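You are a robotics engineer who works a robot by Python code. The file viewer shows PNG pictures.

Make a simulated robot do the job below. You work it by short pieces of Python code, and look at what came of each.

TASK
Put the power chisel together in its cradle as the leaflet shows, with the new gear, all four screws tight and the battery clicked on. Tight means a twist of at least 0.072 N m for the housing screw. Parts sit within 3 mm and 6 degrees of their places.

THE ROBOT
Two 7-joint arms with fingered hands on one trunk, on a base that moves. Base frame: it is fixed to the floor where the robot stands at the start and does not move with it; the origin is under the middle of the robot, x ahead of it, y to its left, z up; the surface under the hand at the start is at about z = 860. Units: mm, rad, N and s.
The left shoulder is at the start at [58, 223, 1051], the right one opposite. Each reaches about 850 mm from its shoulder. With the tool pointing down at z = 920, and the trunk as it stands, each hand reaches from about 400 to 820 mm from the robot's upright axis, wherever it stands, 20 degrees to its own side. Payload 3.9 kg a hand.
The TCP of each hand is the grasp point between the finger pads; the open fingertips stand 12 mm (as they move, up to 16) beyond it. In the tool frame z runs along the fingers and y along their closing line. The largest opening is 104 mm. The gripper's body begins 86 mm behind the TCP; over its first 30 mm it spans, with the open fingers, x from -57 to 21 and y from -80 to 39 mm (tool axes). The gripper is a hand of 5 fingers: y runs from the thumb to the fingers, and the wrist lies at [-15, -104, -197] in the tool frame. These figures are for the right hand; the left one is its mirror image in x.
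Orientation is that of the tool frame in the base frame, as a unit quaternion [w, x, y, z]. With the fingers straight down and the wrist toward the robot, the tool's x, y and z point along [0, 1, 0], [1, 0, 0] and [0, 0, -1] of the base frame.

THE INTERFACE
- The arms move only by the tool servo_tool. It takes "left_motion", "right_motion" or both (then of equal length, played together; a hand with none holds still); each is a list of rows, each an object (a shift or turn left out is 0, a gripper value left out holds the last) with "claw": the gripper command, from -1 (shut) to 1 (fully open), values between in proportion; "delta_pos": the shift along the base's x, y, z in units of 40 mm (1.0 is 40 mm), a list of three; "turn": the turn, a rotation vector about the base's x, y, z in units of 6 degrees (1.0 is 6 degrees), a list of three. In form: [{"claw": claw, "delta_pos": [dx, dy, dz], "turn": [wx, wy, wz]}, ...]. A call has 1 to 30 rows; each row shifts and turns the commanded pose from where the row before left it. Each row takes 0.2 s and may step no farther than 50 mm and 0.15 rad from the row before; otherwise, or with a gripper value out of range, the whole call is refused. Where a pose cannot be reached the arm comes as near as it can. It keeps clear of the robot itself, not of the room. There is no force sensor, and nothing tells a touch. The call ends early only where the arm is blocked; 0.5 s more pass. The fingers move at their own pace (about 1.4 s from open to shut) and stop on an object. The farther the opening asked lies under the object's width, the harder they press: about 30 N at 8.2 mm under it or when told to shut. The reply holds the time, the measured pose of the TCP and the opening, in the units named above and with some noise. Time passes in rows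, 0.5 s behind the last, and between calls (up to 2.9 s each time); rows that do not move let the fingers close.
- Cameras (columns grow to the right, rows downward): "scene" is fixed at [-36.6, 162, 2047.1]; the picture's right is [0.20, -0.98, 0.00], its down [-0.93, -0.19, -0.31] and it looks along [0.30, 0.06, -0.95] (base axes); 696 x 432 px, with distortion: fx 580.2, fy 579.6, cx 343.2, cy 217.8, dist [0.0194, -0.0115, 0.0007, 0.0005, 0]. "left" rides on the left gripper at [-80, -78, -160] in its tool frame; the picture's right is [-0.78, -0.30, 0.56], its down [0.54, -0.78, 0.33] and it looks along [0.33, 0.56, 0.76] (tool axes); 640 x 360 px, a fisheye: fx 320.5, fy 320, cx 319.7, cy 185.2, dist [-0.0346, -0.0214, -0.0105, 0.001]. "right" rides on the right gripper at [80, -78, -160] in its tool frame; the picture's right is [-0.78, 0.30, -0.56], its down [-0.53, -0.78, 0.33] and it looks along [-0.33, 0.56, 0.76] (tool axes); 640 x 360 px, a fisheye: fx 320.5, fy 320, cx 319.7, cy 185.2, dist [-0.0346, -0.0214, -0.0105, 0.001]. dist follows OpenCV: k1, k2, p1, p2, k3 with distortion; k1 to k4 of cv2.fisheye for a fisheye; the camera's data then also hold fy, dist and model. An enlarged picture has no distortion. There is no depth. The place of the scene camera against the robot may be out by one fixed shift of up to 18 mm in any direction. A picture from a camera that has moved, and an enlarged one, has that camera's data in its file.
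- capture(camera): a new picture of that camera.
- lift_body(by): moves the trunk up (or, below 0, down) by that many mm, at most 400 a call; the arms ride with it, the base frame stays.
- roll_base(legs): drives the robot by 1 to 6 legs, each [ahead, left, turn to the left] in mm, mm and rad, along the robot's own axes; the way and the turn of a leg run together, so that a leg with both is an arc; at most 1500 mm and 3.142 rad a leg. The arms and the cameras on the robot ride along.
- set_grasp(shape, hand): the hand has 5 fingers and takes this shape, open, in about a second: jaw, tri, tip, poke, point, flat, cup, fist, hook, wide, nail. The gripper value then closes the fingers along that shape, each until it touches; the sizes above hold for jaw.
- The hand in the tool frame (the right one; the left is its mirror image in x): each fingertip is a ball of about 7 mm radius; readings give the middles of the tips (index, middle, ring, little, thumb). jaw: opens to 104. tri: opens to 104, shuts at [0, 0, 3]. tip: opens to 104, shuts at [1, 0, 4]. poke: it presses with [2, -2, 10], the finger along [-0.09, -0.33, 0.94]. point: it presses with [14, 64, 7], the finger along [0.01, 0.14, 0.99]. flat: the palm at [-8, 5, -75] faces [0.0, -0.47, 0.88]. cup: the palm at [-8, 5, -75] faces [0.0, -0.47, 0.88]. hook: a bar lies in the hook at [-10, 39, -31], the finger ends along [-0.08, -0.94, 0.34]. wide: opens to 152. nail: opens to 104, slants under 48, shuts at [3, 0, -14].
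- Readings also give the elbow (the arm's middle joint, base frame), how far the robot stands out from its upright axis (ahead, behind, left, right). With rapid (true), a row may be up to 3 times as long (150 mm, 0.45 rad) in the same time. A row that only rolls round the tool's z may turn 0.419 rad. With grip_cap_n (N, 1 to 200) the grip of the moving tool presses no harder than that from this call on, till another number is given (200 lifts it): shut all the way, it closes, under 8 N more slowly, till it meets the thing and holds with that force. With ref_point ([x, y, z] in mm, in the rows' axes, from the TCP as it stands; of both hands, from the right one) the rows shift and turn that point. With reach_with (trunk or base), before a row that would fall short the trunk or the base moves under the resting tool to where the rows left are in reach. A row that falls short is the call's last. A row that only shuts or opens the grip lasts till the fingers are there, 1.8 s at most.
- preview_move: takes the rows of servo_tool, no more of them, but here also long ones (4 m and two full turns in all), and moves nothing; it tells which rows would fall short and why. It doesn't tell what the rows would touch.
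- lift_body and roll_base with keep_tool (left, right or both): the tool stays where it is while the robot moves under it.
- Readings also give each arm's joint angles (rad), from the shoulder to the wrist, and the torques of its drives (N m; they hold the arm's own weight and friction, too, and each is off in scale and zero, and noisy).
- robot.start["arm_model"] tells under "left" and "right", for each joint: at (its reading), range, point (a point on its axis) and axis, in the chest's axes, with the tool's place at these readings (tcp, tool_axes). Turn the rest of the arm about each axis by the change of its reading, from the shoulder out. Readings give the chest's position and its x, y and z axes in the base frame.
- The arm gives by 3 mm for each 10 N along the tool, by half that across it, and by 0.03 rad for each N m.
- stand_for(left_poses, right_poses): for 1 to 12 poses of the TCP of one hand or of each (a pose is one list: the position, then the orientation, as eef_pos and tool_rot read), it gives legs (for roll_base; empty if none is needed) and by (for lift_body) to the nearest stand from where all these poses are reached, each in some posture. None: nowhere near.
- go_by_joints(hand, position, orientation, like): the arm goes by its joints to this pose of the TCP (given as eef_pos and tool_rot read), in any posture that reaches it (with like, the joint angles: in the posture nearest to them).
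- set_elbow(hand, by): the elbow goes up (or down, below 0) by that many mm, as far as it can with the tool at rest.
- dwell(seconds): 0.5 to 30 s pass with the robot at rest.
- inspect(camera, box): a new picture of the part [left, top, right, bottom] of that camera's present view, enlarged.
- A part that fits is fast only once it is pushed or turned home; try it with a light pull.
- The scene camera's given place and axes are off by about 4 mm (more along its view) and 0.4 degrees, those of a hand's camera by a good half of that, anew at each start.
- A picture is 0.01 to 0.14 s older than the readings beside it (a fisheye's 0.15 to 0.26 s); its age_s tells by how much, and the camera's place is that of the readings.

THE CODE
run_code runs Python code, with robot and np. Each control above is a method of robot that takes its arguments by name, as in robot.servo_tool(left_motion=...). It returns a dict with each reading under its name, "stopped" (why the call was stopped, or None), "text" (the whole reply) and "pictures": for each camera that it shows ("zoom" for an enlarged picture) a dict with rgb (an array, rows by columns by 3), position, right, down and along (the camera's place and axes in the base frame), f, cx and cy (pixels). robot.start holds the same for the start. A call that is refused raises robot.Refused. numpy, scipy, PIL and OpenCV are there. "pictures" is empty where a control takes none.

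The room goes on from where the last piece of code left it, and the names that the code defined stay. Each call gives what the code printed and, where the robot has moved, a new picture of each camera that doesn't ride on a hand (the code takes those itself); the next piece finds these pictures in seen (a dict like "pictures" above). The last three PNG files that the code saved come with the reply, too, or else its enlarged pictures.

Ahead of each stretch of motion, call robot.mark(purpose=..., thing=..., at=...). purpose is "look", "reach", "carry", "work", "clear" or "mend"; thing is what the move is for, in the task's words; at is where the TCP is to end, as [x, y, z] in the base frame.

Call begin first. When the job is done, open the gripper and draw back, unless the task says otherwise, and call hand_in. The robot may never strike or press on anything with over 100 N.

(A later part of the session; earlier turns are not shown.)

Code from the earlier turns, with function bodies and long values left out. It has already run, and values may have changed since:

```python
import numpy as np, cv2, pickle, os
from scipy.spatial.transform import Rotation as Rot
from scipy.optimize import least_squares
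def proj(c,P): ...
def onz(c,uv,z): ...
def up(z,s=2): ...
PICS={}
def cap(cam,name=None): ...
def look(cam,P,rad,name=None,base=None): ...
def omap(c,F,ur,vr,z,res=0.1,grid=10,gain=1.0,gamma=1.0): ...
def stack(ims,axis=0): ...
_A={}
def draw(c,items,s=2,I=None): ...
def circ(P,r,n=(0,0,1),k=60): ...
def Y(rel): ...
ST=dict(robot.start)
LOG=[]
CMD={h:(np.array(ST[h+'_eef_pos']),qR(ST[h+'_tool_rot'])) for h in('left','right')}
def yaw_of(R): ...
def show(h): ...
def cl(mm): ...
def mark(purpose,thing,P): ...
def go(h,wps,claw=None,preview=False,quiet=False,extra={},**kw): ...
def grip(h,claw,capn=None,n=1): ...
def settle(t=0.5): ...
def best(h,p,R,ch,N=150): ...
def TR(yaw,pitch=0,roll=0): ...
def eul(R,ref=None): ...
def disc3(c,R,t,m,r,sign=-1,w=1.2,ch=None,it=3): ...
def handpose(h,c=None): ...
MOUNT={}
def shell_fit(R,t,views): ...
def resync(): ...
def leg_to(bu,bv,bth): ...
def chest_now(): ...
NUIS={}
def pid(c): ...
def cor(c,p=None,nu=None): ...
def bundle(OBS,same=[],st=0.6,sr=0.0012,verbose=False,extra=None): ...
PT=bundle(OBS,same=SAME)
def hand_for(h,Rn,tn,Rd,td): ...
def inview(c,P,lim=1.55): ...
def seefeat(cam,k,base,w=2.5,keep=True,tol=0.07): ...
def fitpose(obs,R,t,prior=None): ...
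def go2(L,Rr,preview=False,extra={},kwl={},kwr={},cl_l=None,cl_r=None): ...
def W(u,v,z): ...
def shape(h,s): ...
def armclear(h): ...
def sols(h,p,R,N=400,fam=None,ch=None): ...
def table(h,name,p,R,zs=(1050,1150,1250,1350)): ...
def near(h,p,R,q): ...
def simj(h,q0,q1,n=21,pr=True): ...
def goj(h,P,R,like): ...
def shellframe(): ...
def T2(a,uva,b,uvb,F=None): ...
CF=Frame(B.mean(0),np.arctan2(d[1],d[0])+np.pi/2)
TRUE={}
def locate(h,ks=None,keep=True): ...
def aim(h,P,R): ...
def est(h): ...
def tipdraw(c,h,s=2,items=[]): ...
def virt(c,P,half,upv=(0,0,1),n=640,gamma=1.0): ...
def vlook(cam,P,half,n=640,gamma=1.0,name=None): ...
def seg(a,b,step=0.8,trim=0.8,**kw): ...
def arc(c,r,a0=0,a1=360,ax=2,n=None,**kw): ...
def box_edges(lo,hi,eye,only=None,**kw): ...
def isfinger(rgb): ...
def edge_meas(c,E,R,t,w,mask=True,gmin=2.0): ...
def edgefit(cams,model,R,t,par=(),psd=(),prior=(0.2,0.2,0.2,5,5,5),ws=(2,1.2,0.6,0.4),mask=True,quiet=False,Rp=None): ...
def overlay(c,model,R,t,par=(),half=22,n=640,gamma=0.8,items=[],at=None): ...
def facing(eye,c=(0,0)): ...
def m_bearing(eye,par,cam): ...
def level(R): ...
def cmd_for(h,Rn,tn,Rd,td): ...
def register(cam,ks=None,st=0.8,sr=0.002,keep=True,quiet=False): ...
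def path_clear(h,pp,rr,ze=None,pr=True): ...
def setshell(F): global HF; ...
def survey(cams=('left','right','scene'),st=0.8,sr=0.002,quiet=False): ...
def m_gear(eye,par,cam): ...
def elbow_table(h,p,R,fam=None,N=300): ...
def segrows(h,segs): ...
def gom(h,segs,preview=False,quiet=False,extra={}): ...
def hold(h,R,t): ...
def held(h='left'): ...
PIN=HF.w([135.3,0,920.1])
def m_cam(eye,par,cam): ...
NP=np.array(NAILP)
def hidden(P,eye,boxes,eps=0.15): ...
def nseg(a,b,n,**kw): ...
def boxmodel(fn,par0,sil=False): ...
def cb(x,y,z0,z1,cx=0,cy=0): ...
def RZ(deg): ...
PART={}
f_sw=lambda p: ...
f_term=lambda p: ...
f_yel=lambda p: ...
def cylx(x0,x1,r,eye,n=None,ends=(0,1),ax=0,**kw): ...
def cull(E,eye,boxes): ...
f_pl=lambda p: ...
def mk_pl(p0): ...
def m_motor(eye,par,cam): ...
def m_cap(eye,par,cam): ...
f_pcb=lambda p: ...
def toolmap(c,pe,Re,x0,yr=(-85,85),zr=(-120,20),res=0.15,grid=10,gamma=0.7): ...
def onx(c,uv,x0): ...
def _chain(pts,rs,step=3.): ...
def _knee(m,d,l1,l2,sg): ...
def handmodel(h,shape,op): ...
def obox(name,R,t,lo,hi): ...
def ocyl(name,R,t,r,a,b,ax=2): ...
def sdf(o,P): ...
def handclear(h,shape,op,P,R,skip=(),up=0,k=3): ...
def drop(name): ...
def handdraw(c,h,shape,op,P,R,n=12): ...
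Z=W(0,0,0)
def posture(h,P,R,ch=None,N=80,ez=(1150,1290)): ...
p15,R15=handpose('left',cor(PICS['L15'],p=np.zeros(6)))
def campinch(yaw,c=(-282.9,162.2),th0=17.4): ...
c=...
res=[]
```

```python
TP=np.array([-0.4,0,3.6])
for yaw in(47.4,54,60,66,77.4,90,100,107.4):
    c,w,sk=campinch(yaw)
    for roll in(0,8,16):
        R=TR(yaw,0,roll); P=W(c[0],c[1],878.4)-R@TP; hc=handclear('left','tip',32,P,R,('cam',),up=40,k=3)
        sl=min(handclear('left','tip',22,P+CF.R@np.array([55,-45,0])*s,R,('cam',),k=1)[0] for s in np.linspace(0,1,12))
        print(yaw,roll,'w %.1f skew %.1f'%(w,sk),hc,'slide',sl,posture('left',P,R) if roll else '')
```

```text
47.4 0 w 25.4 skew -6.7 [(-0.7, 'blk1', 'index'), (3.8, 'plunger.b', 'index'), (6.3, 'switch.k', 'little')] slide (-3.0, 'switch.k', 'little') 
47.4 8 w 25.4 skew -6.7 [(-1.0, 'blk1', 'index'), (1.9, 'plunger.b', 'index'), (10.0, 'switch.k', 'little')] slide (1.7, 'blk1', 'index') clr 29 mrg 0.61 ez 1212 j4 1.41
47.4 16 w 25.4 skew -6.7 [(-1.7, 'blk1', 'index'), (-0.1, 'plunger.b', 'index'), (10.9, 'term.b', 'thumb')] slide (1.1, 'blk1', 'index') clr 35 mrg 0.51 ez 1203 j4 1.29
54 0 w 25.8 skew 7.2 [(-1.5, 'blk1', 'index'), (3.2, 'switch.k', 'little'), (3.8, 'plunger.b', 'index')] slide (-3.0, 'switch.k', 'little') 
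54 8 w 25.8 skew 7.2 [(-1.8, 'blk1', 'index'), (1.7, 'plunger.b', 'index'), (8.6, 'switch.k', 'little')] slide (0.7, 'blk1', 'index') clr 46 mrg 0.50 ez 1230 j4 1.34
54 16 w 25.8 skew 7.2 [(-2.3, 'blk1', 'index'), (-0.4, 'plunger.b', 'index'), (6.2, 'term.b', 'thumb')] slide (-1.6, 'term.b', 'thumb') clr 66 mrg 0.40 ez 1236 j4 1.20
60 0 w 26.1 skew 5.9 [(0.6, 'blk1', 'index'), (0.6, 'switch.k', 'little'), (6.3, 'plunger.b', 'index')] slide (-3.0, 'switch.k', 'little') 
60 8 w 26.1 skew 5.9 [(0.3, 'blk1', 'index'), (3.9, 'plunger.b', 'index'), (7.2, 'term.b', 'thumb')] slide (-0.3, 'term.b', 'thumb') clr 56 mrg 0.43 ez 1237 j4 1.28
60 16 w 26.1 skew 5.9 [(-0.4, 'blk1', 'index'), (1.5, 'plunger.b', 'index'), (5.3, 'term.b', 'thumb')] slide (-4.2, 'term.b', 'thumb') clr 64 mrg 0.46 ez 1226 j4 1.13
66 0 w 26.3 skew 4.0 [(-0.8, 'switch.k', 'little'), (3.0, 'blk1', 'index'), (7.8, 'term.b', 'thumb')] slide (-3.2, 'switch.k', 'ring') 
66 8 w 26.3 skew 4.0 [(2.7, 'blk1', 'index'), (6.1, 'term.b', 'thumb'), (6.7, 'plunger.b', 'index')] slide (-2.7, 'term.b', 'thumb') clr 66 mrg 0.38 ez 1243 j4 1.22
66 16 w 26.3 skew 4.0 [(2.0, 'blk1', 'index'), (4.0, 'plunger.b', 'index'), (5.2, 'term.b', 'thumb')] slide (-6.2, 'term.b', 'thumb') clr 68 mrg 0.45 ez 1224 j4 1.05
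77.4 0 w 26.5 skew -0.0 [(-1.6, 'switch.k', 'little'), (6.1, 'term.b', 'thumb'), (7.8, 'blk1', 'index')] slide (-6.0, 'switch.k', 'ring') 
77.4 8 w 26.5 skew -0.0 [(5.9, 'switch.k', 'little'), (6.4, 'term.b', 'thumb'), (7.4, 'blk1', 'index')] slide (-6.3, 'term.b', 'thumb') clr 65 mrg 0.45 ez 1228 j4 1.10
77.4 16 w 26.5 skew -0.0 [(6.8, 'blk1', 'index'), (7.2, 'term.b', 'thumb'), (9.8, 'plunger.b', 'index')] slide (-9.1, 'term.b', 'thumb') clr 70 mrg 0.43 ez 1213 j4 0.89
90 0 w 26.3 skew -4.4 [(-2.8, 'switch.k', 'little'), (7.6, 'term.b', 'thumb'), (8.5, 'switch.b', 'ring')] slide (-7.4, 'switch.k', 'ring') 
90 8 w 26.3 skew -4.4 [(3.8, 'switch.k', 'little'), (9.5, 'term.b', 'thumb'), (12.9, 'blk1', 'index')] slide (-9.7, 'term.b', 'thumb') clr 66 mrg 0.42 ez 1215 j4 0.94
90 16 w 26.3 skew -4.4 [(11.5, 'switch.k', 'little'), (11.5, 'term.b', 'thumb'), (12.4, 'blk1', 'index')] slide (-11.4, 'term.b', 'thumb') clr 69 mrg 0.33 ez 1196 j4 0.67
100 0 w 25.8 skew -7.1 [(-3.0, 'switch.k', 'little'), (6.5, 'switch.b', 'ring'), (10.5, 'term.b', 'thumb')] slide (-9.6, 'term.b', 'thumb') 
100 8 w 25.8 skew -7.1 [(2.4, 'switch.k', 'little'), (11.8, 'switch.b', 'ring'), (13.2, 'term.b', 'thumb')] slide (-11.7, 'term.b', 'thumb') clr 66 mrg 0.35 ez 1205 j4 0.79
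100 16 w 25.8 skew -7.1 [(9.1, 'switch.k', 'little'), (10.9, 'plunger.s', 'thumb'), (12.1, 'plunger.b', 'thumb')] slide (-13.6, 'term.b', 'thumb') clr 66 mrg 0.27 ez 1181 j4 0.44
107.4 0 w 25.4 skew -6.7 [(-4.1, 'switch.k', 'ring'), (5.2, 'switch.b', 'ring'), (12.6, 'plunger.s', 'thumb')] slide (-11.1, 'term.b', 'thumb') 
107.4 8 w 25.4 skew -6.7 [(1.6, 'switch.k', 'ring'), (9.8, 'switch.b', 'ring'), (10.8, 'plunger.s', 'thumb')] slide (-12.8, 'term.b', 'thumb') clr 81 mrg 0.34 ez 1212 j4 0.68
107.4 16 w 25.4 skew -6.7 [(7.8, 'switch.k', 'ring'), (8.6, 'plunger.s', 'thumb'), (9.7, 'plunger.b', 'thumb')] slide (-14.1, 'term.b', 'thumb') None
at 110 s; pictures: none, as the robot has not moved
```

```python
R=TR(47.4,0,8); Pg=W(-282.9,162.2,878.4)-R@TP
pc,Rc=CMD['left']; P1,R1=aim('left',Pg+[0,0,62],R)
wps=[(pc+[0,0,30],Rc),(pc+CF.R@[-50,25,58],Rc),(P1+CF.R@[60,-25,16],TR(40,0,6)),(P1,R1)]
pp,rr=go('left',wps,preview=True); o=path_clear('left',pp,rr)
print([handclear('left','tri',60,p,r_,k=1)[0][0] for p,r_ in zip(pp,rr)])
if np.nanmin(o[:,0])>30:
    mark('reach','cam',Pg)
    go('left',wps); shape('left','tip'); show('left')
    settle(); survey()
    up(cap('left'),2).save('a.png')
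```

```text
14 rows: every row is in reach
left fingertips at the last pose, as now bent (base frame): [[372.0, 606.0, 939.0], [358.0, 616.0, 942.0], [326.0, 584.0, 1003.0], [317.0, 589.0, 1011.0], [322.0, 549.0, 942.0]]
clr [100. 109. 123. 119. 116. 114. 115. 117. 117. 107.  95.  89.  88.  77.  73.] 
margin [0.42 0.43 0.48 0.54 0.54 0.53 0.52 0.51 0.5  0.5  0.49 0.49 0.5  0.52 0.53] 
elbow z [1207. 1217. 1236. 1247. 1251. 1253. 1255. 1257. 1258. 1259. 1259. 1259. 1256. 1252. 1250.] 
q end [ 1.57  0.59 -1.93  1.5   0.99 -1.48  1.82]
[155.5, 161.9, 165.0, 152.2, 138.2, 124.6, 97.7, 77.0, 68.5, 52.5, 43.2, 43.0, 41.3, 37.2, 34.4]
left t 113.3 uvz [-283.49  164.89  944.8 ] yaw 47.58 err [ 1.29  1.4  -0.56] [ 0.04  0.25 -0.01] open 59.5 tri stopped None
   q [ 1.59  0.58 -1.95  1.5   1.   -1.48  1.84] tau [17.03 -0.12  4.78 -0.47 -0.63 -0.62  0.01] elbow [-411.  -90. 1255.]
   tips [[-9.3, 36.8, 4.2], [8.4, 37.2, 3.7], [25.7, -6.6, -56.4], [35.9, -7.3, -61.6], [-0.1, -38.4, 2.5]]
left t 114.2 uvz [-283.19  164.84  944.9 ] yaw 47.58 err [ 1.59  1.35 -0.46] [ 0.04  0.25 -0.01] open 102.1 tip stopped None
   q [ 1.59  0.58 -1.95  1.5   1.   -1.48  1.84] tau [16.61  0.22  4.92 -0.64 -0.67 -0.55 -0.03] elbow [-411.  -90. 1255.]
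   tips [[0.1, 56.7, 2.8], [8.9, -4.1, -42.3], [25.7, -6.6, -56.4], [35.9, -7.3, -61.6], [-0.3, -58.8, 1.8]]
  left true [-282.38  164.62  943.62] yaw 47.41 true-cmd [ 2.39  1.13 -1.74] brgA 0.01
  right true [180.97 135.21 974.22] yaw 100.06 true-cmd [ 2.71  0.49 -0.78] boltBR 0.03 boltFR 0.01 cHn 0.01 cHf 0.02 cFn 0.00 cFf 0.01
  shell [-66.11  -0.41] 0.004 deg cHn 0.01 cHf 0.02 cFn 0.02 cFf 0.04
at 115 s; pictures: scene, a.png
```

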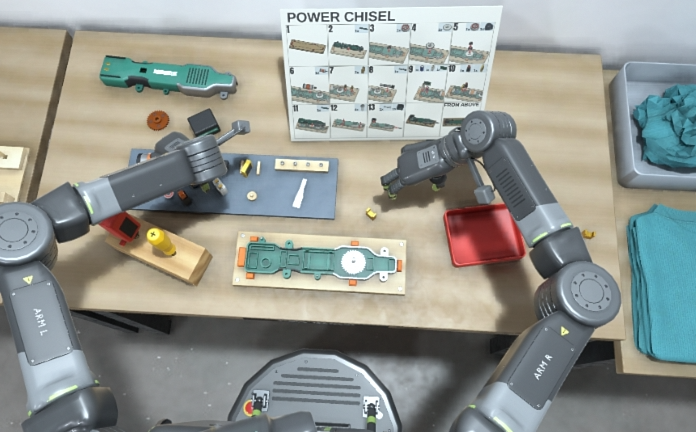

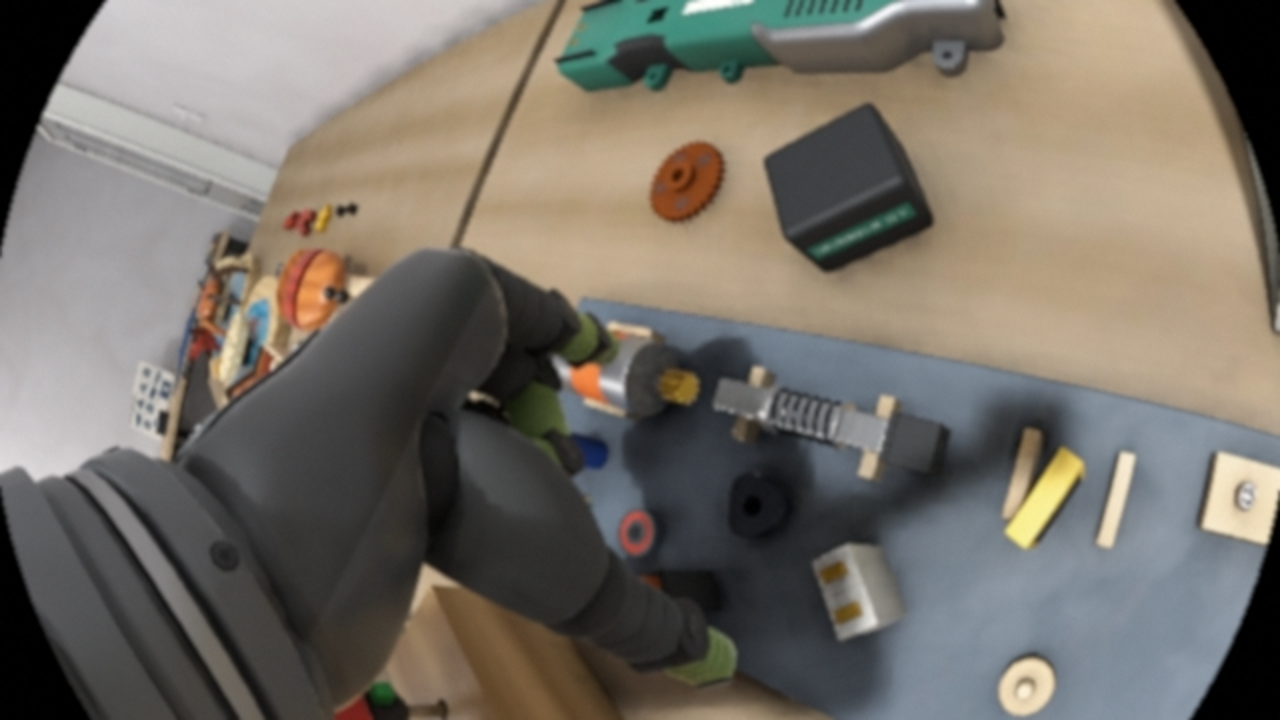

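```python
code='''
MOD={}
def regparts(cam,names,st=1.0,sr=0.002,quiet=False,ws=(2.5,1.2,0.6,0.4)):
    """registers a hand camera on the edges of parts that stand still"""
    base=cap(cam); x0=np.zeros(6)
    if cam in TRUE:
        pe,Re=est(cam); pg,Rg=handpose(cam,base); x0[:3]=0.5*Rot.from_matrix(Re@Rg.T).as_rotvec(); x0[3:]=0.7*(pe+Re@MOUNT[cam][1]-base['position'])
    NUIS[pid(base)]=x0; x=x0.copy(); sd=np.r_[[sr]*3,[st]*3]; Z=[]
    for n in names:
        R,t,p=PART[n]; E=MOD[n](R.T@(base['position']-t),np.array(p,float),cam); P=np.concatenate([e['P'] for e in E])@R.T+t; C=(P.min(0)+P.max(0))/2
        if not inview(cor(base),C,1.9): continue
        Z.append((n,look(cam,C,np.linalg.norm(P-C,axis=1).max()+4,base=base),E,R,t))
    for w in ws:
        D=[]
        for n,z,E,R,t in Z:
            c=cor(z,nu=x); m=edge_meas(c,E,R,t,w,True)
            if '_g' in c: z['_g'],z['_r']=c['_g'],c['_r']
            if m: D.append((z,np.array([E[a[0]]['P'][a[1]] for a in m])@R.T+t,np.array([a[2] for a in m]),np.array([a[3] for a in m]),np.array([a[4] for a in m]),np.array([a[5] for a in m]),n))
        cs=max(0.12,w/5); wt=np.concatenate([d[5] for d in D])
        def rr(x): return [((proj(cor(z,nu=x),P)-uv)*n).sum(1)/s for z,P,uv,n,s,_,_ in D]
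        def f(x):
            r=np.concatenate(rr(x)); return np.r_[np.sqrt(wt/12)*np.sign(r)*np.sqrt(np.log1p((r/cs)**2))*cs/0.12,(x-x0)/sd]
        x=least_squares(f,x,x_scale=sd).x
    NUIS[pid(base)]=x; p,R=handpose(cam,cor(base,p=np.zeros(6))); pc,Rc=CMD[cam]; TRUE[cam]=(p-pc,R@Rc.T)
    if not quiet: print(' ',cam,'true',CF.l(p),'yaw %.2f'%yaw_of(R),'true-cmd',CF.R.T@(p-pc),' '.join('%s %d/%d'%(d[6],(np.abs(r)<0.2).sum(),len(r)) for d,r in zip(D,rr(x))))
    return base
'''
exec(code); open('lib.py','a').write(code)
MOD.update(switch=boxmodel(f_sw,PART['switch'][2]),term=boxmodel(f_term,PART['term'][2]),yellow=boxmodel(f_yel,PART['yellow'][2]),plunger=mk_pl(PART['plunger'][2]),motor=m_motor,cap=m_cap,pcb=boxmodel(f_pcb,PART['pcb'][2]),brgA=m_bearing,cam=m_cam)
PART['brgA']=(CF.R,PT['brgA'].copy(),[])
regparts('left',['term','yellow','plunger','brgA'])
look('left',W(-375,415,880),170,'L20us'); look('left',W(-275,295,880),50,'L20bat'); look('left',W(-460,410,880),75,'L20us1'); look('left',W(-290,410,880),85,'L20us2')
up(PICS['L20bat'],1.4).save('b.png'); stack([up(PICS['L20us1'],1.1),up(PICS['L20us2'],1.1)],1).save('c.png')
tc=W(-282.9,162.2,877.6); cL=cor(look('left',tc,26))
Rc_,tc,pc_=edgefit([cL,cor(look('scene',tc,30)) if False else cL],m_cam,RZ(17.4),tc,[12.68,1.47,8],psd=[.1,.1,.5],prior=(1e-4,1e-4,.1,3,3,.3))
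overlay(cL,m_cam,Rc_,tc,pc_,half=26,gamma=0.5).save('a.png')
```

```text
left true [-281.43  164.89  944.34] yaw 47.45 true-cmd [ 3.35  1.4  -1.02] term 247/333 yellow 73/192 plunger 154/293 brgA 352/362
fit [-283.84  163.15  877.51] ypr [17.26  0.    0.  ] par [12.59  1.52  8.13] sd [0.01 0.01 0.39] [0.18 0.04 0.29 0.03 0.03 0.19] inliers ['175/227', '175/227']
at 115 s; pictures: b.png, c.png, a.png
```

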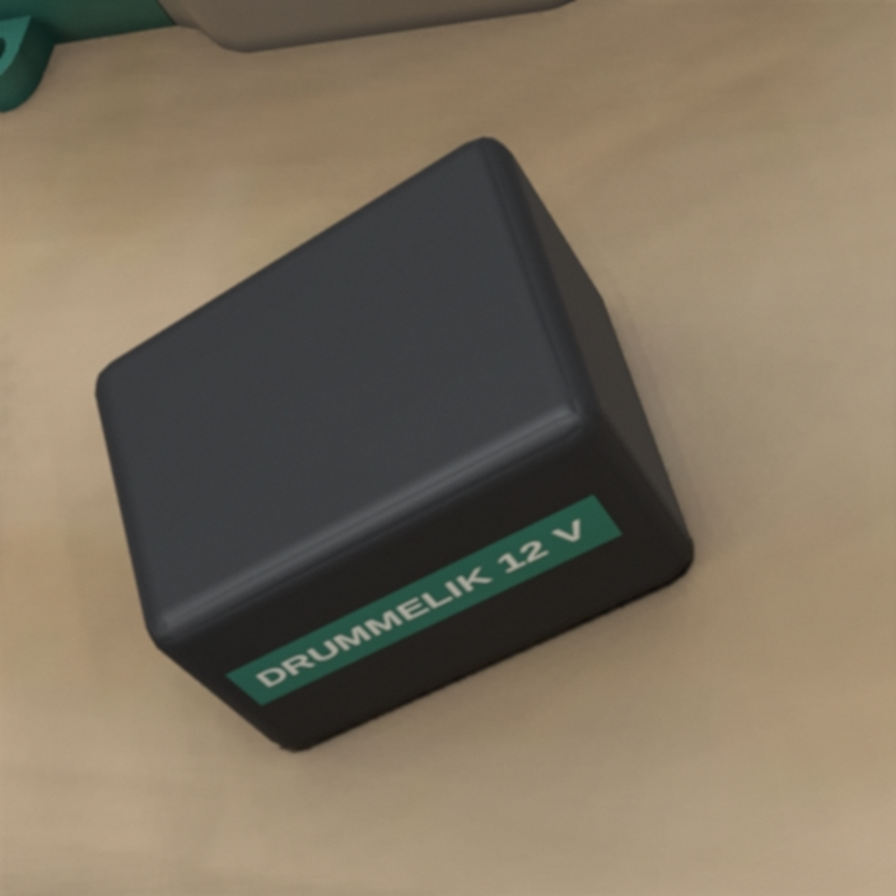

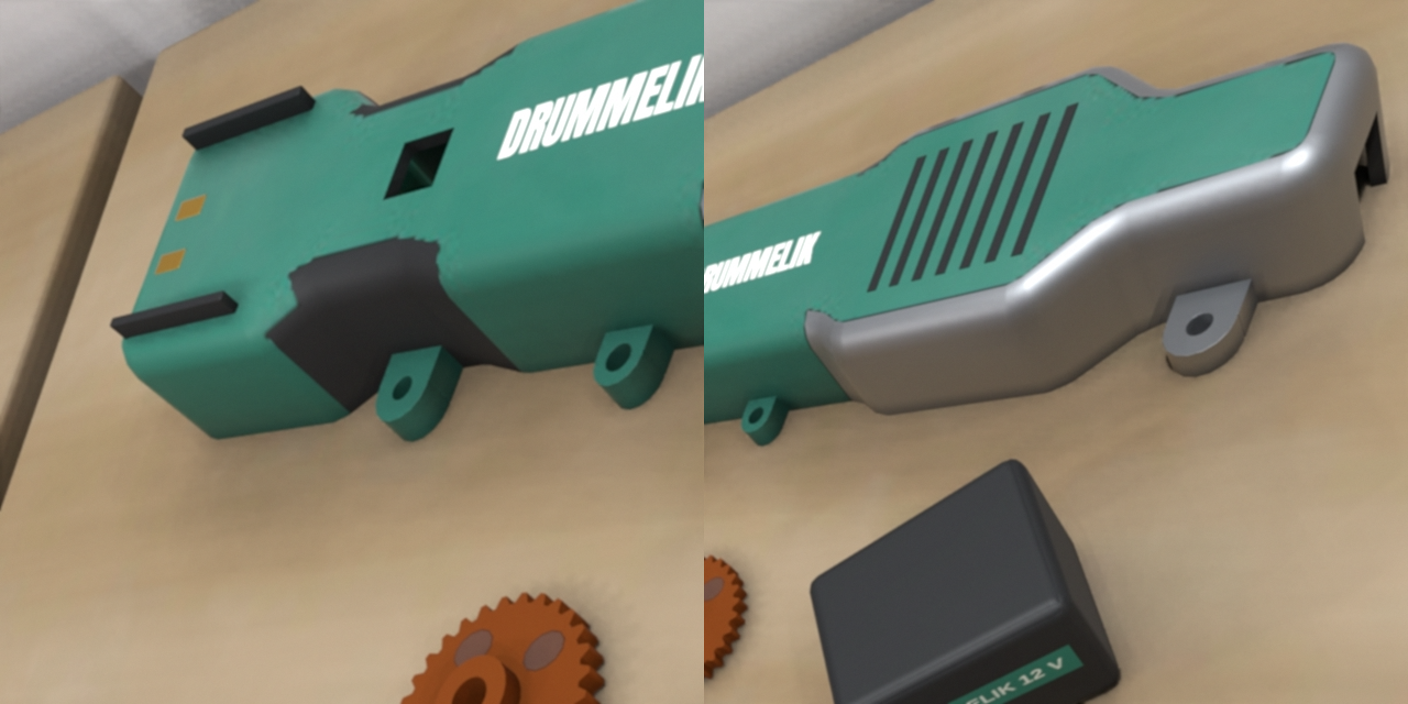

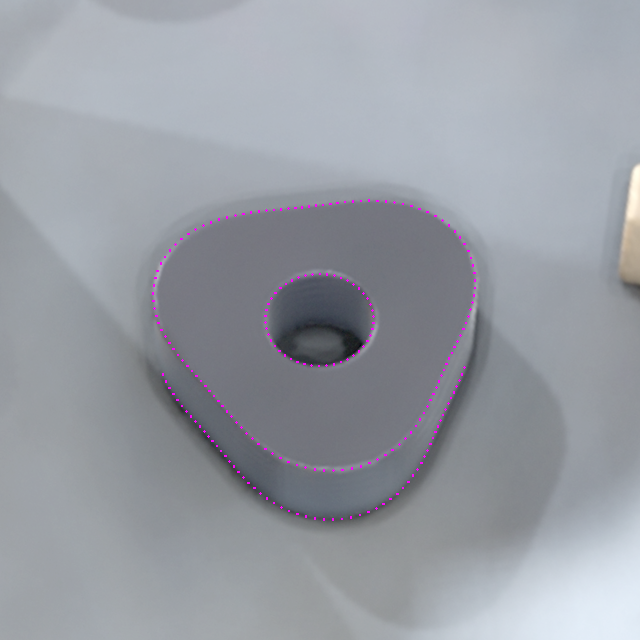

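```python
PART['cam']=(Rc_,tc,np.array([12.62,1.5,8.0])); ocyl('cam',CF.R,tc-[0,0,8],14,0,8)
R=TR(47.3,0,8); ey=R[:,1]; ex=Y(47.3)[:,0]
Pg=np.r_[tc[:2],878.4]+0.8*ey+0.7*ex-R@TP
pc,Rc=CMD['left']; P1,R1=aim('left',Pg+[0,0,11],R)
print(handclear('left','tip',29,Pg,R,('cam',),up=40,k=4))
gom('left',[([(0.7*pc+0.3*P1,R1)],dict(n=4,ease=False,claw=(cl(29),0,0.75))),([(P1,R1)],dict(vmax=14))]); settle()
regparts('left',['term','yellow','plunger','brgA','cam']); show('left')
pe,Re=est('left'); cL=cor(look('left',tc+[0,0,5],45)); cR=cor(look('right',tc+[0,0,15],55))
tips=[pe+Re@np.array(t) for t in ST['left_fingertips']]
it=[(circ(np.r_[tips[i][:2],878],7,[0,0,1]),'cyan') for i in(0,4)]
stack([draw(virt(cL,tc+[0,0,5],40,n=700,gamma=0.6),it,s=1),draw(virt(cR,tc+[0,0,20],50,n=700,gamma=0.6),it,s=1)],1).save('a.png')
print('want',CF.l(Pg),[ (Y(47.3).T@(tips[i]-tc)).round(1) for i in(0,4)])
```

```text
[(-1.4, 'blk1', 'index'), (1.7, 'plunger.b', 'index'), (10.6, 'switch.k', 'little'), (14.2, 'motor.p', 'index')]
left t 116.8 uvz [-288.03  161.39  893.4 ] yaw 47.50 err [ 0.15 -0.46 -0.64] [ 0.06 -0.23  0.06] open 26.8 tip stopped None
   q [ 1.49  0.56 -1.96  1.44  0.93 -1.41  1.87] tau [16.63  0.23  4.92 -0.68 -0.69 -0.56 -0.04] elbow [-405.  -90. 1223.]
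   tips [[-1.6, 19.4, 4.8], [9.3, -4.0, -47.4], [24.8, -7.0, -54.7], [35.9, -7.3, -61.6], [-0.3, -22.6, 2.6]]
  left true [-286.27  161.93  892.76] yaw 47.46 true-cmd [ 1.91  0.08 -1.28] term 208/333 yellow 135/192 plunger 209/290 brgA 5/21 cam 175/209
left t 117.3 uvz [-288.01  161.49  893.5 ] yaw 47.50 err [ 0.17 -0.36 -0.54] [ 0.06 -0.23  0.06] open 26.1 tip stopped None
   q [ 1.49  0.56 -1.96  1.44  0.93 -1.41  1.87] tau [16.9   0.78  4.59 -0.44 -0.66 -0.53  0.  ] elbow [-405.  -90. 1223.]
   tips [[-0.7, 20.5, 3.6], [9.3, -4.0, -47.4], [24.8, -7.0, -54.7], [35.9, -7.3, -61.6], [-0.3, -22.6, 2.6]]
want [-284.83  163.25  882.02] [array([  2.4,  21.4, -11.5]), array([  2.5, -21.7, -12.7])]
at 117 s; pictures: scene, a.png
```

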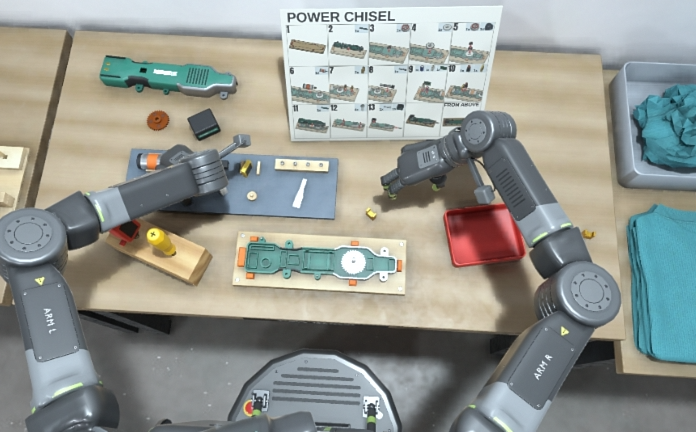

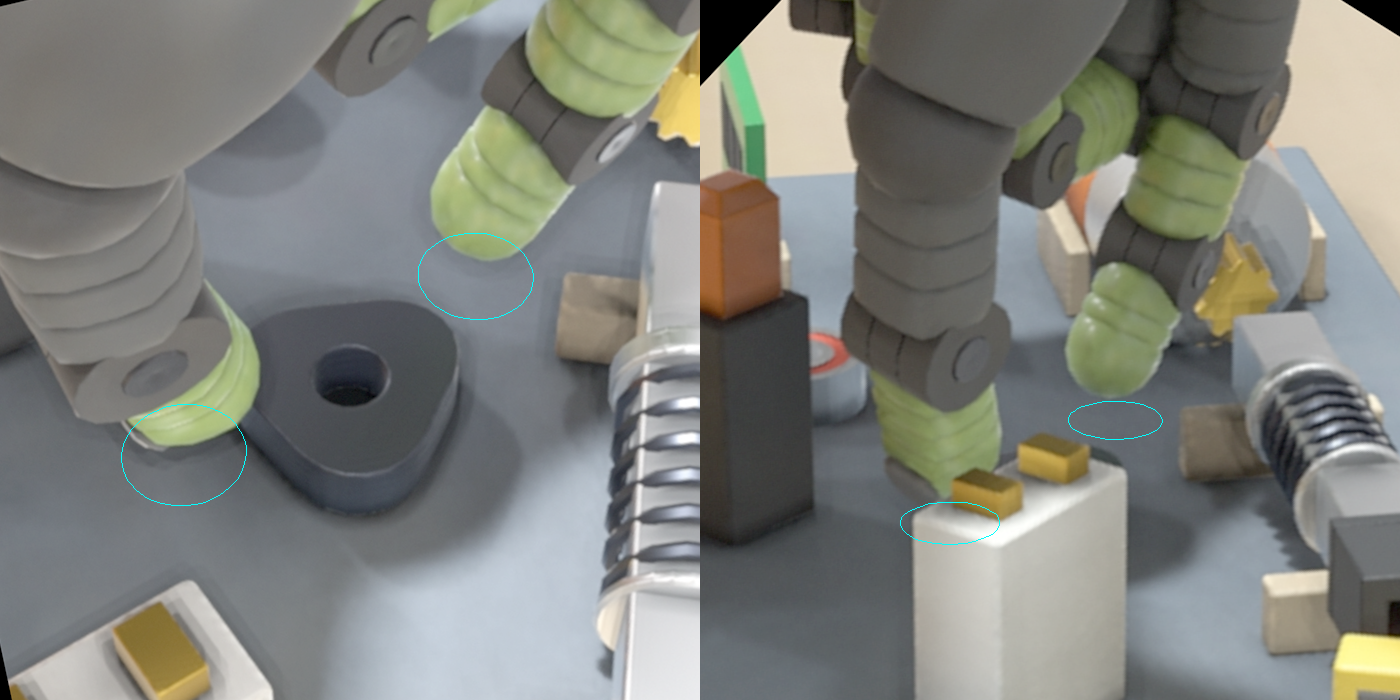

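```python
vv=virt(cL,tc+[0,0,5],40,n=700); print('block corner',CF.l(onz(vv,[557,358],880)),CF.l(onz(vv,[563,274],880)))
pc,Rc=CMD['left']; d=1.2*ey-1.2*ex; d[2]=0
go('left',[(pc+d+[0,0,-3],Rc),(pc+d+[0,0,881.6-pe[2]],Rc)],vmax=4); 
grip('left',-1,3); settle(1.0); show('left')
regparts('left',['term','yellow','plunger','brgA']); 
pe,Re=est('left'); cL=cor(look('left',tc+[0,0,5],45)); cR=cor(look('right',tc+[0,0,15],55))
Rc2,tc2,_=edgefit([cL],m_cam,Rc_,tc,PART['cam'][2],psd=[.02,.02,.1],prior=(.1,.1,.1,3,3,.5))
tips=[pe+Re@np.array(t) for t in ST['left_fingertips']]; print([ (Y(47.3).T@(tips[i]-tc2)).round(1) for i in(0,4)])
stack([overlay(cL,m_cam,Rc2,tc2,PART['cam'][2],half=32,n=700,gamma=0.6),up(virt(cR,tc+[0,0,10],35,n=700,gamma=0.6),1)],1).save('a.png')
```

```text
block corner [-288.36  186.73  880.  ] [-301.37  186.35  880.  ]
left t 119.2 uvz [-287.25  162.59  883.2 ] yaw 47.48 err [ 1.   -0.95  0.32] [ 0.27 -0.07  0.05] open 26.3 tip stopped None
   q [ 1.46  0.55 -1.96  1.42  0.92 -1.39  1.87] tau [15.02  1.44  3.71 -0.06 -0.36 -0.7  -0.02] elbow [-403.  -87. 1219.]
   tips [[0.0, 21.1, 3.8], [9.3, -4.0, -47.4], [24.8, -7.0, -54.7], [35.9, -7.3, -61.6], [-0.3, -22.6, 2.6]]
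left t 120.1 uvz [-289.75  162.75  882.3 ] yaw 47.59 err [-1.5  -0.8  -0.58] [ 0.27 -0.06  0.16] open 10.4 tip stopped None
   q [ 1.47  0.55 -1.97  1.42  0.92 -1.39  1.87] tau [14.63 -0.02  3.88 -0.15 -0.14 -0.2  -0.07] elbow [-405.  -87. 1218.]
   tips [[-0.6, 11.2, 4.5], [9.3, -4.0, -47.4], [24.8, -7.0, -54.7], [35.9, -7.3, -61.6], [-0.3, -17.6, 3.0]]
left t 121.1 uvz [-289.24  162.78  882.3 ] yaw 47.50 err [-0.99 -0.77 -0.58] [ 0.06 -0.23  0.06] open 6.2 tip stopped None
   q [ 1.46  0.55 -1.96  1.42  0.92 -1.39  1.87] tau [16.32  0.33  4.48 -0.33 -0.57 -0.4  -0.06] elbow [-403.  -88. 1214.]
   tips [[-1.7, 5.8, 2.3], [9.2, -3.7, -52.9], [24.6, -5.5, -61.8], [35.9, -6.7, -67.2], [-0.4, -7.7, 1.5]]
  left true [-286.35  162.6   881.4 ] yaw 47.49 true-cmd [ 1.9  -0.94 -1.48] term 226/333 yellow 112/192 plunger 226/290
fit [-284.81  163.19  877.49] ypr [24.53 -0.27  9.36] par [12.62  1.5   7.99] sd [1.81 0.97 1.4 ] [0.38 0.14 0.48 0.02 0.02 0.1 ] inliers ['33/71']
[array([ 0.1,  6.5, -1.4]), array([ 1.3, -7. , -2.4])]
at 124 s; pictures: scene, a.png
```

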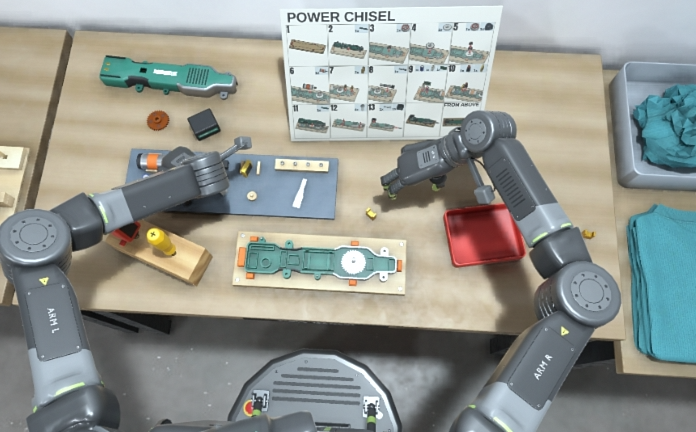

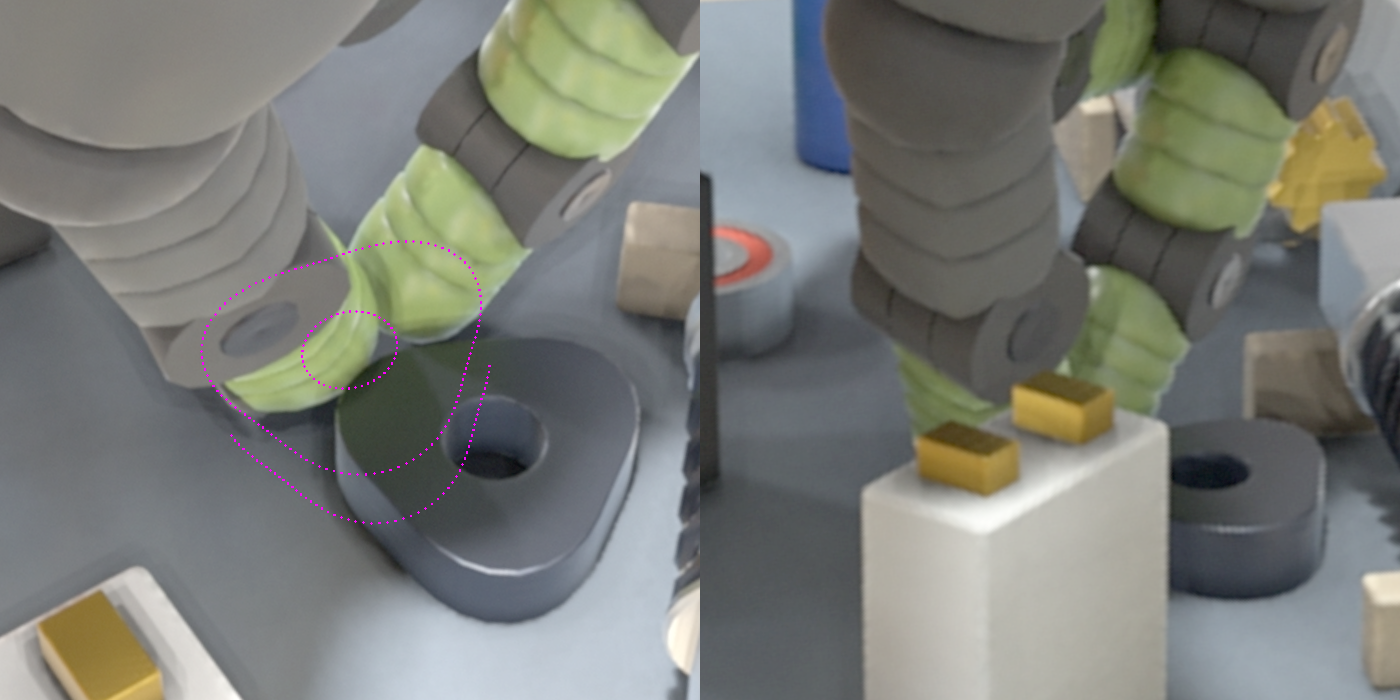

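```python
vv=virt(cL,tc2,32,n=700); t3=onz(vv,[496,437],877.6); print(CF.l(t3))
cL=cor(look('left',t3,30)); bestf=None
for th in(0,20,40,60,80,100):
    R3,t4,_=edgefit([cL],m_cam,RZ(th),t3,PART['cam'][2],psd=[.02,.02,.1],prior=(1e-3,1e-3,.3,3,3,.1))
```

```text
[-277.05  177.67  877.6 ]
fit [-276.74  177.62  877.64] ypr [15.35  0.01  0.  ] par [12.64  1.5   8.04] sd [0.06 0.06 0.86] [0.09 0.05 0.1  0.02 0.02 0.09] inliers ['139/196']
fit [-276.74  177.58  877.63] ypr [17.18  0.01  0.  ] par [12.64  1.49  8.04] sd [0.06 0.06 0.79] [0.09 0.05 0.1  0.02 0.02 0.09] inliers ['133/184']
fit [-276.76  177.55  877.62] ypr [18.27 -0.    0.  ] par [12.63  1.49  8.03] sd [0.06 0.06 0.68] [0.09 0.05 0.1  0.02 0.02 0.09] inliers ['124/183']
fit [-276.86  177.48  877.6 ] ypr [46.89 -0.    0.  ] par [12.62  1.5   8.  ] sd [0.06 0.06 1.48] [0.1  0.06 0.1  0.02 0.02 0.1 ] inliers ['57/136']
fit [-276.98  177.07  877.61] ypr [63.86  0.    0.  ] par [12.62  1.5   8.  ] sd [0.06 0.06 1.49] [0.11 0.07 0.1  0.02 0.02 0.1 ] inliers ['46/120']
fit [-277.36  177.31  877.6 ] ypr [99.29 -0.    0.  ] par [12.62  1.5   7.99] sd [0.06 0.06 1.41] [0.11 0.07 0.1  0.02 0.02 0.1 ] inliers ['46/121']
at 126 s; pictures: 996_zoom.png
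```

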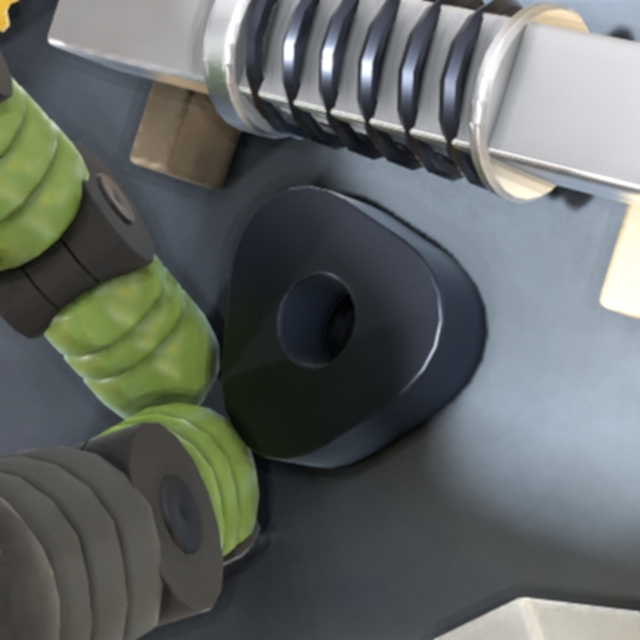

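```python
tc=W(-276.75,177.58,877.6); Rc_=RZ(17.2); PART['cam']=(Rc_,tc,PART['cam'][2]); ocyl('cam',CF.R,tc-[0,0,8],14,0,8)
vv=virt(cL,tc,32,n=700)
cL2=cor(look('left',W(-265,185,880),50)); om=omap(cL2,CF,(-315,-215),(150,205),880,res=0.08,grid=5,gamma=0.7); om.save('a.png')
for yaw in(80,84,88,92,96,100):
    for roll in(-5,0,6):
        for off in(0,-1.5):
            R=TR(yaw,0,roll); P=np.r_[tc[:2],876.9]+off*Y(yaw)[:,0]-R@NP
            print(yaw,roll,off,handclear('left','nail',31,P,R,('cam',),up=40,k=4))
```

```text
80 -5 0 [(-6.0, 'term.b', 'thumb'), (-3.6, 'blk1', 'index'), (-3.5, 'switch.b', 'little'), (-2.1, 'term.c', 'thumb')]
80 -5 -1.5 [(-5.1, 'term.b', 'thumb'), (-5.0, 'blk1', 'index'), (-2.1, 'switch.b', 'little'), (-1.1, 'term.c', 'thumb')]
80 0 0 [(-4.6, 'term.b', 'thumb'), (-3.6, 'blk1', 'index'), (-0.3, 'motor.p', 'index'), (-0.2, 'term.c', 'thumb')]
80 0 -1.5 [(-5.1, 'blk1', 'index'), (-3.7, 'term.b', 'thumb'), (-1.4, 'motor.p', 'index'), (1.0, 'term.c', 'thumb')]
80 6 0 [(-3.7, 'blk1', 'index'), (-3.1, 'term.b', 'thumb'), (-1.8, 'motor.p', 'index'), (1.9, 'term.c', 'thumb')]
80 6 -1.5 [(-5.2, 'blk1', 'index'), (-2.7, 'motor.p', 'index'), (-2.1, 'term.b', 'thumb'), (2.4, 'plunger.b', 'index')]
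84 -5 0 [(-4.8, 'switch.b', 'little'), (-4.3, 'term.b', 'thumb'), (-2.3, 'switch.k', 'little'), (-1.8, 'blk1', 'index')]
84 -5 -1.5 [(-3.4, 'switch.b', 'little'), (-3.3, 'blk1', 'index'), (-3.3, 'term.b', 'thumb'), (-1.2, 'switch.k', 'little')]
84 0 0 [(-2.5, 'term.b', 'thumb'), (-1.9, 'blk1', 'index'), (-0.9, 'switch.b', 'little'), (1.3, 'switch.k', 'little')]
84 0 -1.5 [(-3.4, 'blk1', 'index'), (-1.3, 'term.b', 'thumb'), (0.3, 'switch.b', 'little'), (1.1, 'motor.p', 'index')]
84 6 0 [(-2.0, 'blk1', 'index'), (-0.7, 'term.b', 'thumb'), (0.7, 'motor.p', 'index'), (3.2, 'blk2', 'thumb')]
84 6 -1.5 [(-3.5, 'blk1', 'index'), (-0.6, 'motor.p', 'index'), (0.6, 'term.b', 'thumb'), (1.7, 'blk2', 'thumb')]
88 -5 0 [(-6.2, 'switch.b', 'little'), (-5.2, 'switch.k', 'little'), (-2.1, 'term.b', 'thumb'), (-0.1, 'blk1', 'index')]
88 -5 -1.5 [(-4.9, 'switch.b', 'little'), (-3.8, 'switch.k', 'little'), (-1.6, 'blk1', 'index'), (-0.8, 'term.b', 'thumb')]
88 0 0 [(-2.2, 'switch.b', 'little'), (-0.9, 'switch.k', 'little'), (-0.2, 'blk1', 'index'), (0.1, 'term.b', 'thumb')]
88 0 -1.5 [(-1.7, 'blk1', 'index'), (-1.1, 'switch.b', 'little'), (-0.3, 'blk2', 'thumb'), (0.6, 'switch.k', 'little')]
88 6 0 [(-0.2, 'blk1', 'index'), (0.7, 'blk2', 'thumb'), (2.1, 'term.b', 'thumb'), (3.2, 'switch.b', 'little')]
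88 6 -1.5 [(-1.7, 'blk1', 'index'), (-0.8, 'blk2', 'thumb'), (2.1, 'motor.p', 'index'), (3.6, 'term.b', 'thumb')]
92 -5 0 [(-6.7, 'switch.b', 'little'), (-6.1, 'switch.k', 'little'), (-0.9, 'blk2', 'thumb'), (0.5, 'term.b', 'thumb')]
92 -5 -1.5 [(-5.8, 'switch.b', 'little'), (-4.9, 'switch.k', 'little'), (-2.4, 'blk2', 'thumb'), (0.0, 'blk1', 'index')]
92 0 0 [(-2.9, 'switch.b', 'little'), (-2.0, 'switch.k', 'little'), (-1.4, 'blk2', 'thumb'), (1.6, 'blk1', 'index')]
92 0 -1.5 [(-2.8, 'blk2', 'thumb'), (-1.9, 'switch.b', 'little'), (-0.6, 'switch.k', 'little'), (0.1, 'blk1', 'index')]
92 6 0 [(-1.9, 'blk2', 'thumb'), (1.5, 'blk1', 'index'), (2.4, 'plunger.c', 'thumb'), (2.4, 'switch.b', 'little')]
92 6 -1.5 [(-3.3, 'blk2', 'thumb'), (0.0, 'blk1', 'index'), (1.0, 'plunger.c', 'thumb'), (3.4, 'switch.b', 'little')]
96 -5 0 [(-5.0, 'switch.b', 'little'), (-4.3, 'switch.k', 'little'), (-3.5, 'blk2', 'thumb'), (2.5, 'plunger.c', 'thumb')]
96 -5 -1.5 [(-4.8, 'blk2', 'thumb'), (-4.2, 'switch.b', 'little'), (-3.5, 'switch.k', 'little'), (1.0, 'plunger.c', 'thumb')]
96 0 0 [(-3.9, 'blk2', 'thumb'), (-2.0, 'switch.b', 'little'), (-1.6, 'switch.k', 'little'), (1.1, 'plunger.c', 'thumb')]
96 0 -1.5 [(-5.2, 'blk2', 'thumb'), (-1.3, 'switch.b', 'little'), (-0.5, 'switch.k', 'little'), (-0.3, 'plunger.c', 'thumb')]
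96 6 0 [(-4.4, 'blk2', 'thumb'), (-0.6, 'plunger.c', 'thumb'), (2.0, 'plunger.b', 'thumb'), (2.4, 'switch.k', 'little')]
96 6 -1.5 [(-5.6, 'blk2', 'thumb'), (-2.1, 'plunger.c', 'thumb'), (0.5, 'plunger.b', 'thumb'), (1.6, 'blk1', 'index')]
100 -5 0 [(-5.8, 'blk2', 'thumb'), (-3.0, 'switch.b', 'little'), (-2.2, 'switch.k', 'little'), (-0.6, 'plunger.c', 'thumb')]
100 -5 -1.5 [(-7.0, 'blk2', 'thumb'), (-2.3, 'switch.b', 'little'), (-2.1, 'plunger.c', 'thumb'), (-1.5, 'switch.k', 'little')]
100 0 0 [(-6.1, 'blk2', 'thumb'), (-1.9, 'plunger.c', 'thumb'), (-0.5, 'switch.b', 'little'), (0.1, 'switch.k', 'little')]
100 0 -1.5 [(-7.3, 'blk2', 'thumb'), (-3.4, 'plunger.c', 'thumb'), (-0.8, 'plunger.b', 'thumb'), (0.1, 'switch.b', 'little')]
100 6 0 [(-6.4, 'blk2', 'thumb'), (-3.6, 'plunger.c', 'thumb'), (-1.0, 'plunger.b', 'thumb'), (1.7, 'plunger.s', 'thumb')]
100 6 -1.5 [(-7.5, 'blk2', 'thumb'), (-5.1, 'plunger.c', 'thumb'), (-2.5, 'plunger.b', 'thumb'), (0.2, 'plunger.s', 'thumb')]
at 129 s; pictures: a.png
```

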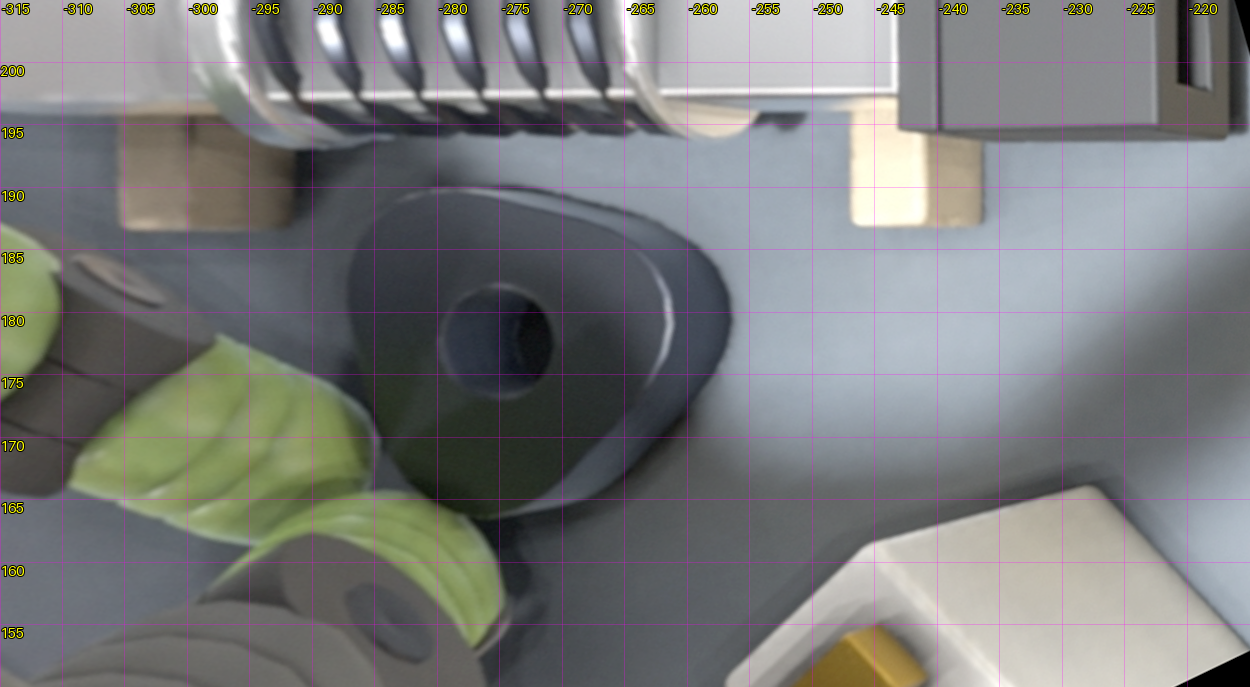

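```python
obox('blk1',CF.R,Z,[-305.5+4,186.5,869.6],[-299.8+4.3,216.3,880]) 
print(CF.l(onz(cL2,proj(cL2,W(-305.5,186.6,880)),880)))
obox('blk1',CF.R,Z,[-305.5,186.5,869.6],[-299.7,216.3,880]); obox('blk2',CF.R,Z,[-247,186.8,869.6],[-241,216.3,880])
bst=[]
for yaw in np.arange(85,95,1.):
    for roll in(5,8,11,14):
        for off in(0,0.7,1.4):
            R=TR(yaw,0,roll); P=np.r_[tc[:2],876.9]+off*Y(yaw)[:,0]-R@NP; hc=handclear('left','nail',32,P,R,('cam',),up=40,k=5)
            bst.append((min(d+(1 if n.startswith('blk') else 0) for d,n,f in hc),yaw,roll,off,hc))
bst.sort(reverse=True)
for b in bst[:6]: print(b)
_,yaw,roll,off,_=bst[0]; R=TR(yaw,0,roll); P=np.r_[tc[:2],876.9]+off*Y(yaw)[:,0]-R@NP; print(posture('left',P,R))
```

```text
[-305.5  186.6  880. ]
(2.4, np.float64(90.0), 8, 1.4, [(1.5, 'blk2', 'thumb'), (2.2, 'blk1', 'index'), (2.4, 'term.b', 'thumb'), (2.9, 'switch.k', 'little'), (3.7, 'switch.b', 'little')])
(2.3, np.float64(90.0), 11, 1.4, [(1.3, 'blk2', 'thumb'), (2.1, 'blk1', 'index'), (2.7, 'term.b', 'thumb'), (3.5, 'plunger.c', 'thumb'), (4.7, 'motor.p', 'index')])
(2.3, np.float64(89.0), 14, 1.4, [(1.5, 'blk1', 'index'), (1.7, 'blk2', 'thumb'), (2.3, 'term.b', 'thumb'), (3.0, 'motor.p', 'index'), (3.3, 'plunger.c', 'thumb')])
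(2.1, np.float64(90.0), 14, 1.4, [(1.1, 'blk2', 'thumb'), (2.0, 'blk1', 'index'), (2.5, 'plunger.c', 'thumb'), (3.1, 'term.b', 'thumb'), (3.8, 'motor.p', 'index')])
(2.0, np.float64(89.0), 11, 1.4, [(1.6, 'blk1', 'index'), (1.9, 'blk2', 'thumb'), (2.0, 'term.b', 'thumb'), (3.9, 'motor.p', 'index'), (4.3, 'plunger.c', 'thumb')])
(2.0, np.float64(89.0), 8, 0.7, [(1.0, 'blk1', 'index'), (1.5, 'blk2', 'thumb'), (2.3, 'term.b', 'thumb'), (3.9, 'switch.k', 'little'), (4.2, 'motor.p', 'index')])
clr 62 mrg 0.45 ez 1199 j4 0.82
at 129 s; pictures: none, as the robot has not moved
```

```python
R=TR(90,0,9); Pg=np.r_[tc[:2],876.9]+1.1*Y(90)[:,0]-R@NP
mark('mend','cam',Pg)
pc,Rc=CMD['left']; P1,R1=aim('left',Pg+[0,0,80],R)
wps=[(pc+[0,0,14],Rc),(pc+[0,0,34],TR(55,0,8)),(P1,R1)]
pp,rr=go('left',wps,preview=True); path_clear('left',pp,rr); print([handclear('left','tip',5,p,r_,('cam',),k=1)[0][0] for p,r_ in zip(pp,rr)])
go('left',wps,quiet=True); shape('left','nail')
P2,R2=aim('left',Pg+[0,0,44],R)
gom('left',[([(P1+[0,0,-4],R1)],dict(n=5,ease=False,claw=(cl(33),0,0.6))),([(P2,R2)],dict(vmax=12))]); settle()
regparts('left',['term','yellow','plunger','cam']); show('left')
pe,Re=est('left'); cL=cor(look('left',tc+[0,0,20],70)); cR=cor(look('right',tc+[0,0,35],65))
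print('want',CF.l(Pg)); print(handclear('left','nail',ST['left_opening'],np.r_[pe[:2],Pg[2]],Re,('cam',),up=40,k=5))
stack([draw(virt(c,tc+[0,0,30],60,n=700,gamma=0.6),handdraw(c,'left','nail',ST['left_opening'],pe,Re)[::2],s=1) for c in(cL,cR)],1).save('a.png')
```

```text
8 rows: every row is in reach
left fingertips at the last pose, as now bent (base frame): [[355.0, 581.0, 941.0], [355.0, 571.0, 998.0], [340.0, 567.0, 1008.0], [331.0, 564.0, 1016.0], [355.0, 567.0, 942.0]]
clr [30. 41. 54. 62. 70. 75. 80. 81. 81.] 
margin [0.6  0.59 0.5  0.43 0.37 0.31 0.26 0.22 0.21] 
elbow z [1216. 1225. 1230. 1231. 1231. 1230. 1227. 1224. 1223.] 
q end [ 1.48  0.33 -1.82  0.96  1.23 -1.8   2.16]
[6.7, 15.3, 23.9, 28.0, 31.7, 37.0, 40.1, 42.2, 42.5]
left t 137.4 uvz [-277.48  172.31  907.8 ] yaw 89.69 err [ 0.67 -0.89 -0.67] [-0.21  0.03 -0.25] open 33.2 nail stopped None
   q [ 1.43  0.3  -1.84  0.92  1.21 -1.74  2.17] tau [18.15  0.33  3.16 -0.83 -0.58 -0.71 -0.05] elbow [-322.  -58. 1206.]
   tips [[-2.5, 23.9, -13.9], [8.5, -3.5, -47.3], [24.9, -7.3, -54.6], [35.4, -7.8, -62.3], [-1.4, -23.8, -14.7]]
  left true [-274.75  174.27  907.31] yaw 89.85 true-cmd [ 3.4   1.07 -1.16] term 192/275 yellow 159/191 plunger 220/285 cam 41/108
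left t 137.9 uvz [-277.39  172.2   908.  ] yaw 89.69 err [ 0.76 -1.   -0.47] [-0.1   0.02 -0.25] open 33.2 nail stopped None
   q [ 1.43  0.3  -1.84  0.92  1.21 -1.74  2.17] tau [18.58  1.08  3.07 -0.75 -0.52 -0.78 -0.01] elbow [-322.  -58. 1206.]
   tips [[-2.5, 23.9, -13.9], [8.5, -3.5, -47.3], [24.9, -7.3, -54.6], [35.4, -7.8, -62.3], [-1.4, -23.8, -14.7]]
want [-276.25  172.25  862.99]
[(-0.5, 'blk2', 'thumb'), (-0.3, 'blk1', 'index'), (2.0, 'plunger.c', 'thumb'), (3.2, 'motor.p', 'index'), (4.4, 'term.b', 'thumb')]
at 138 s; pictures: scene, a.png
```

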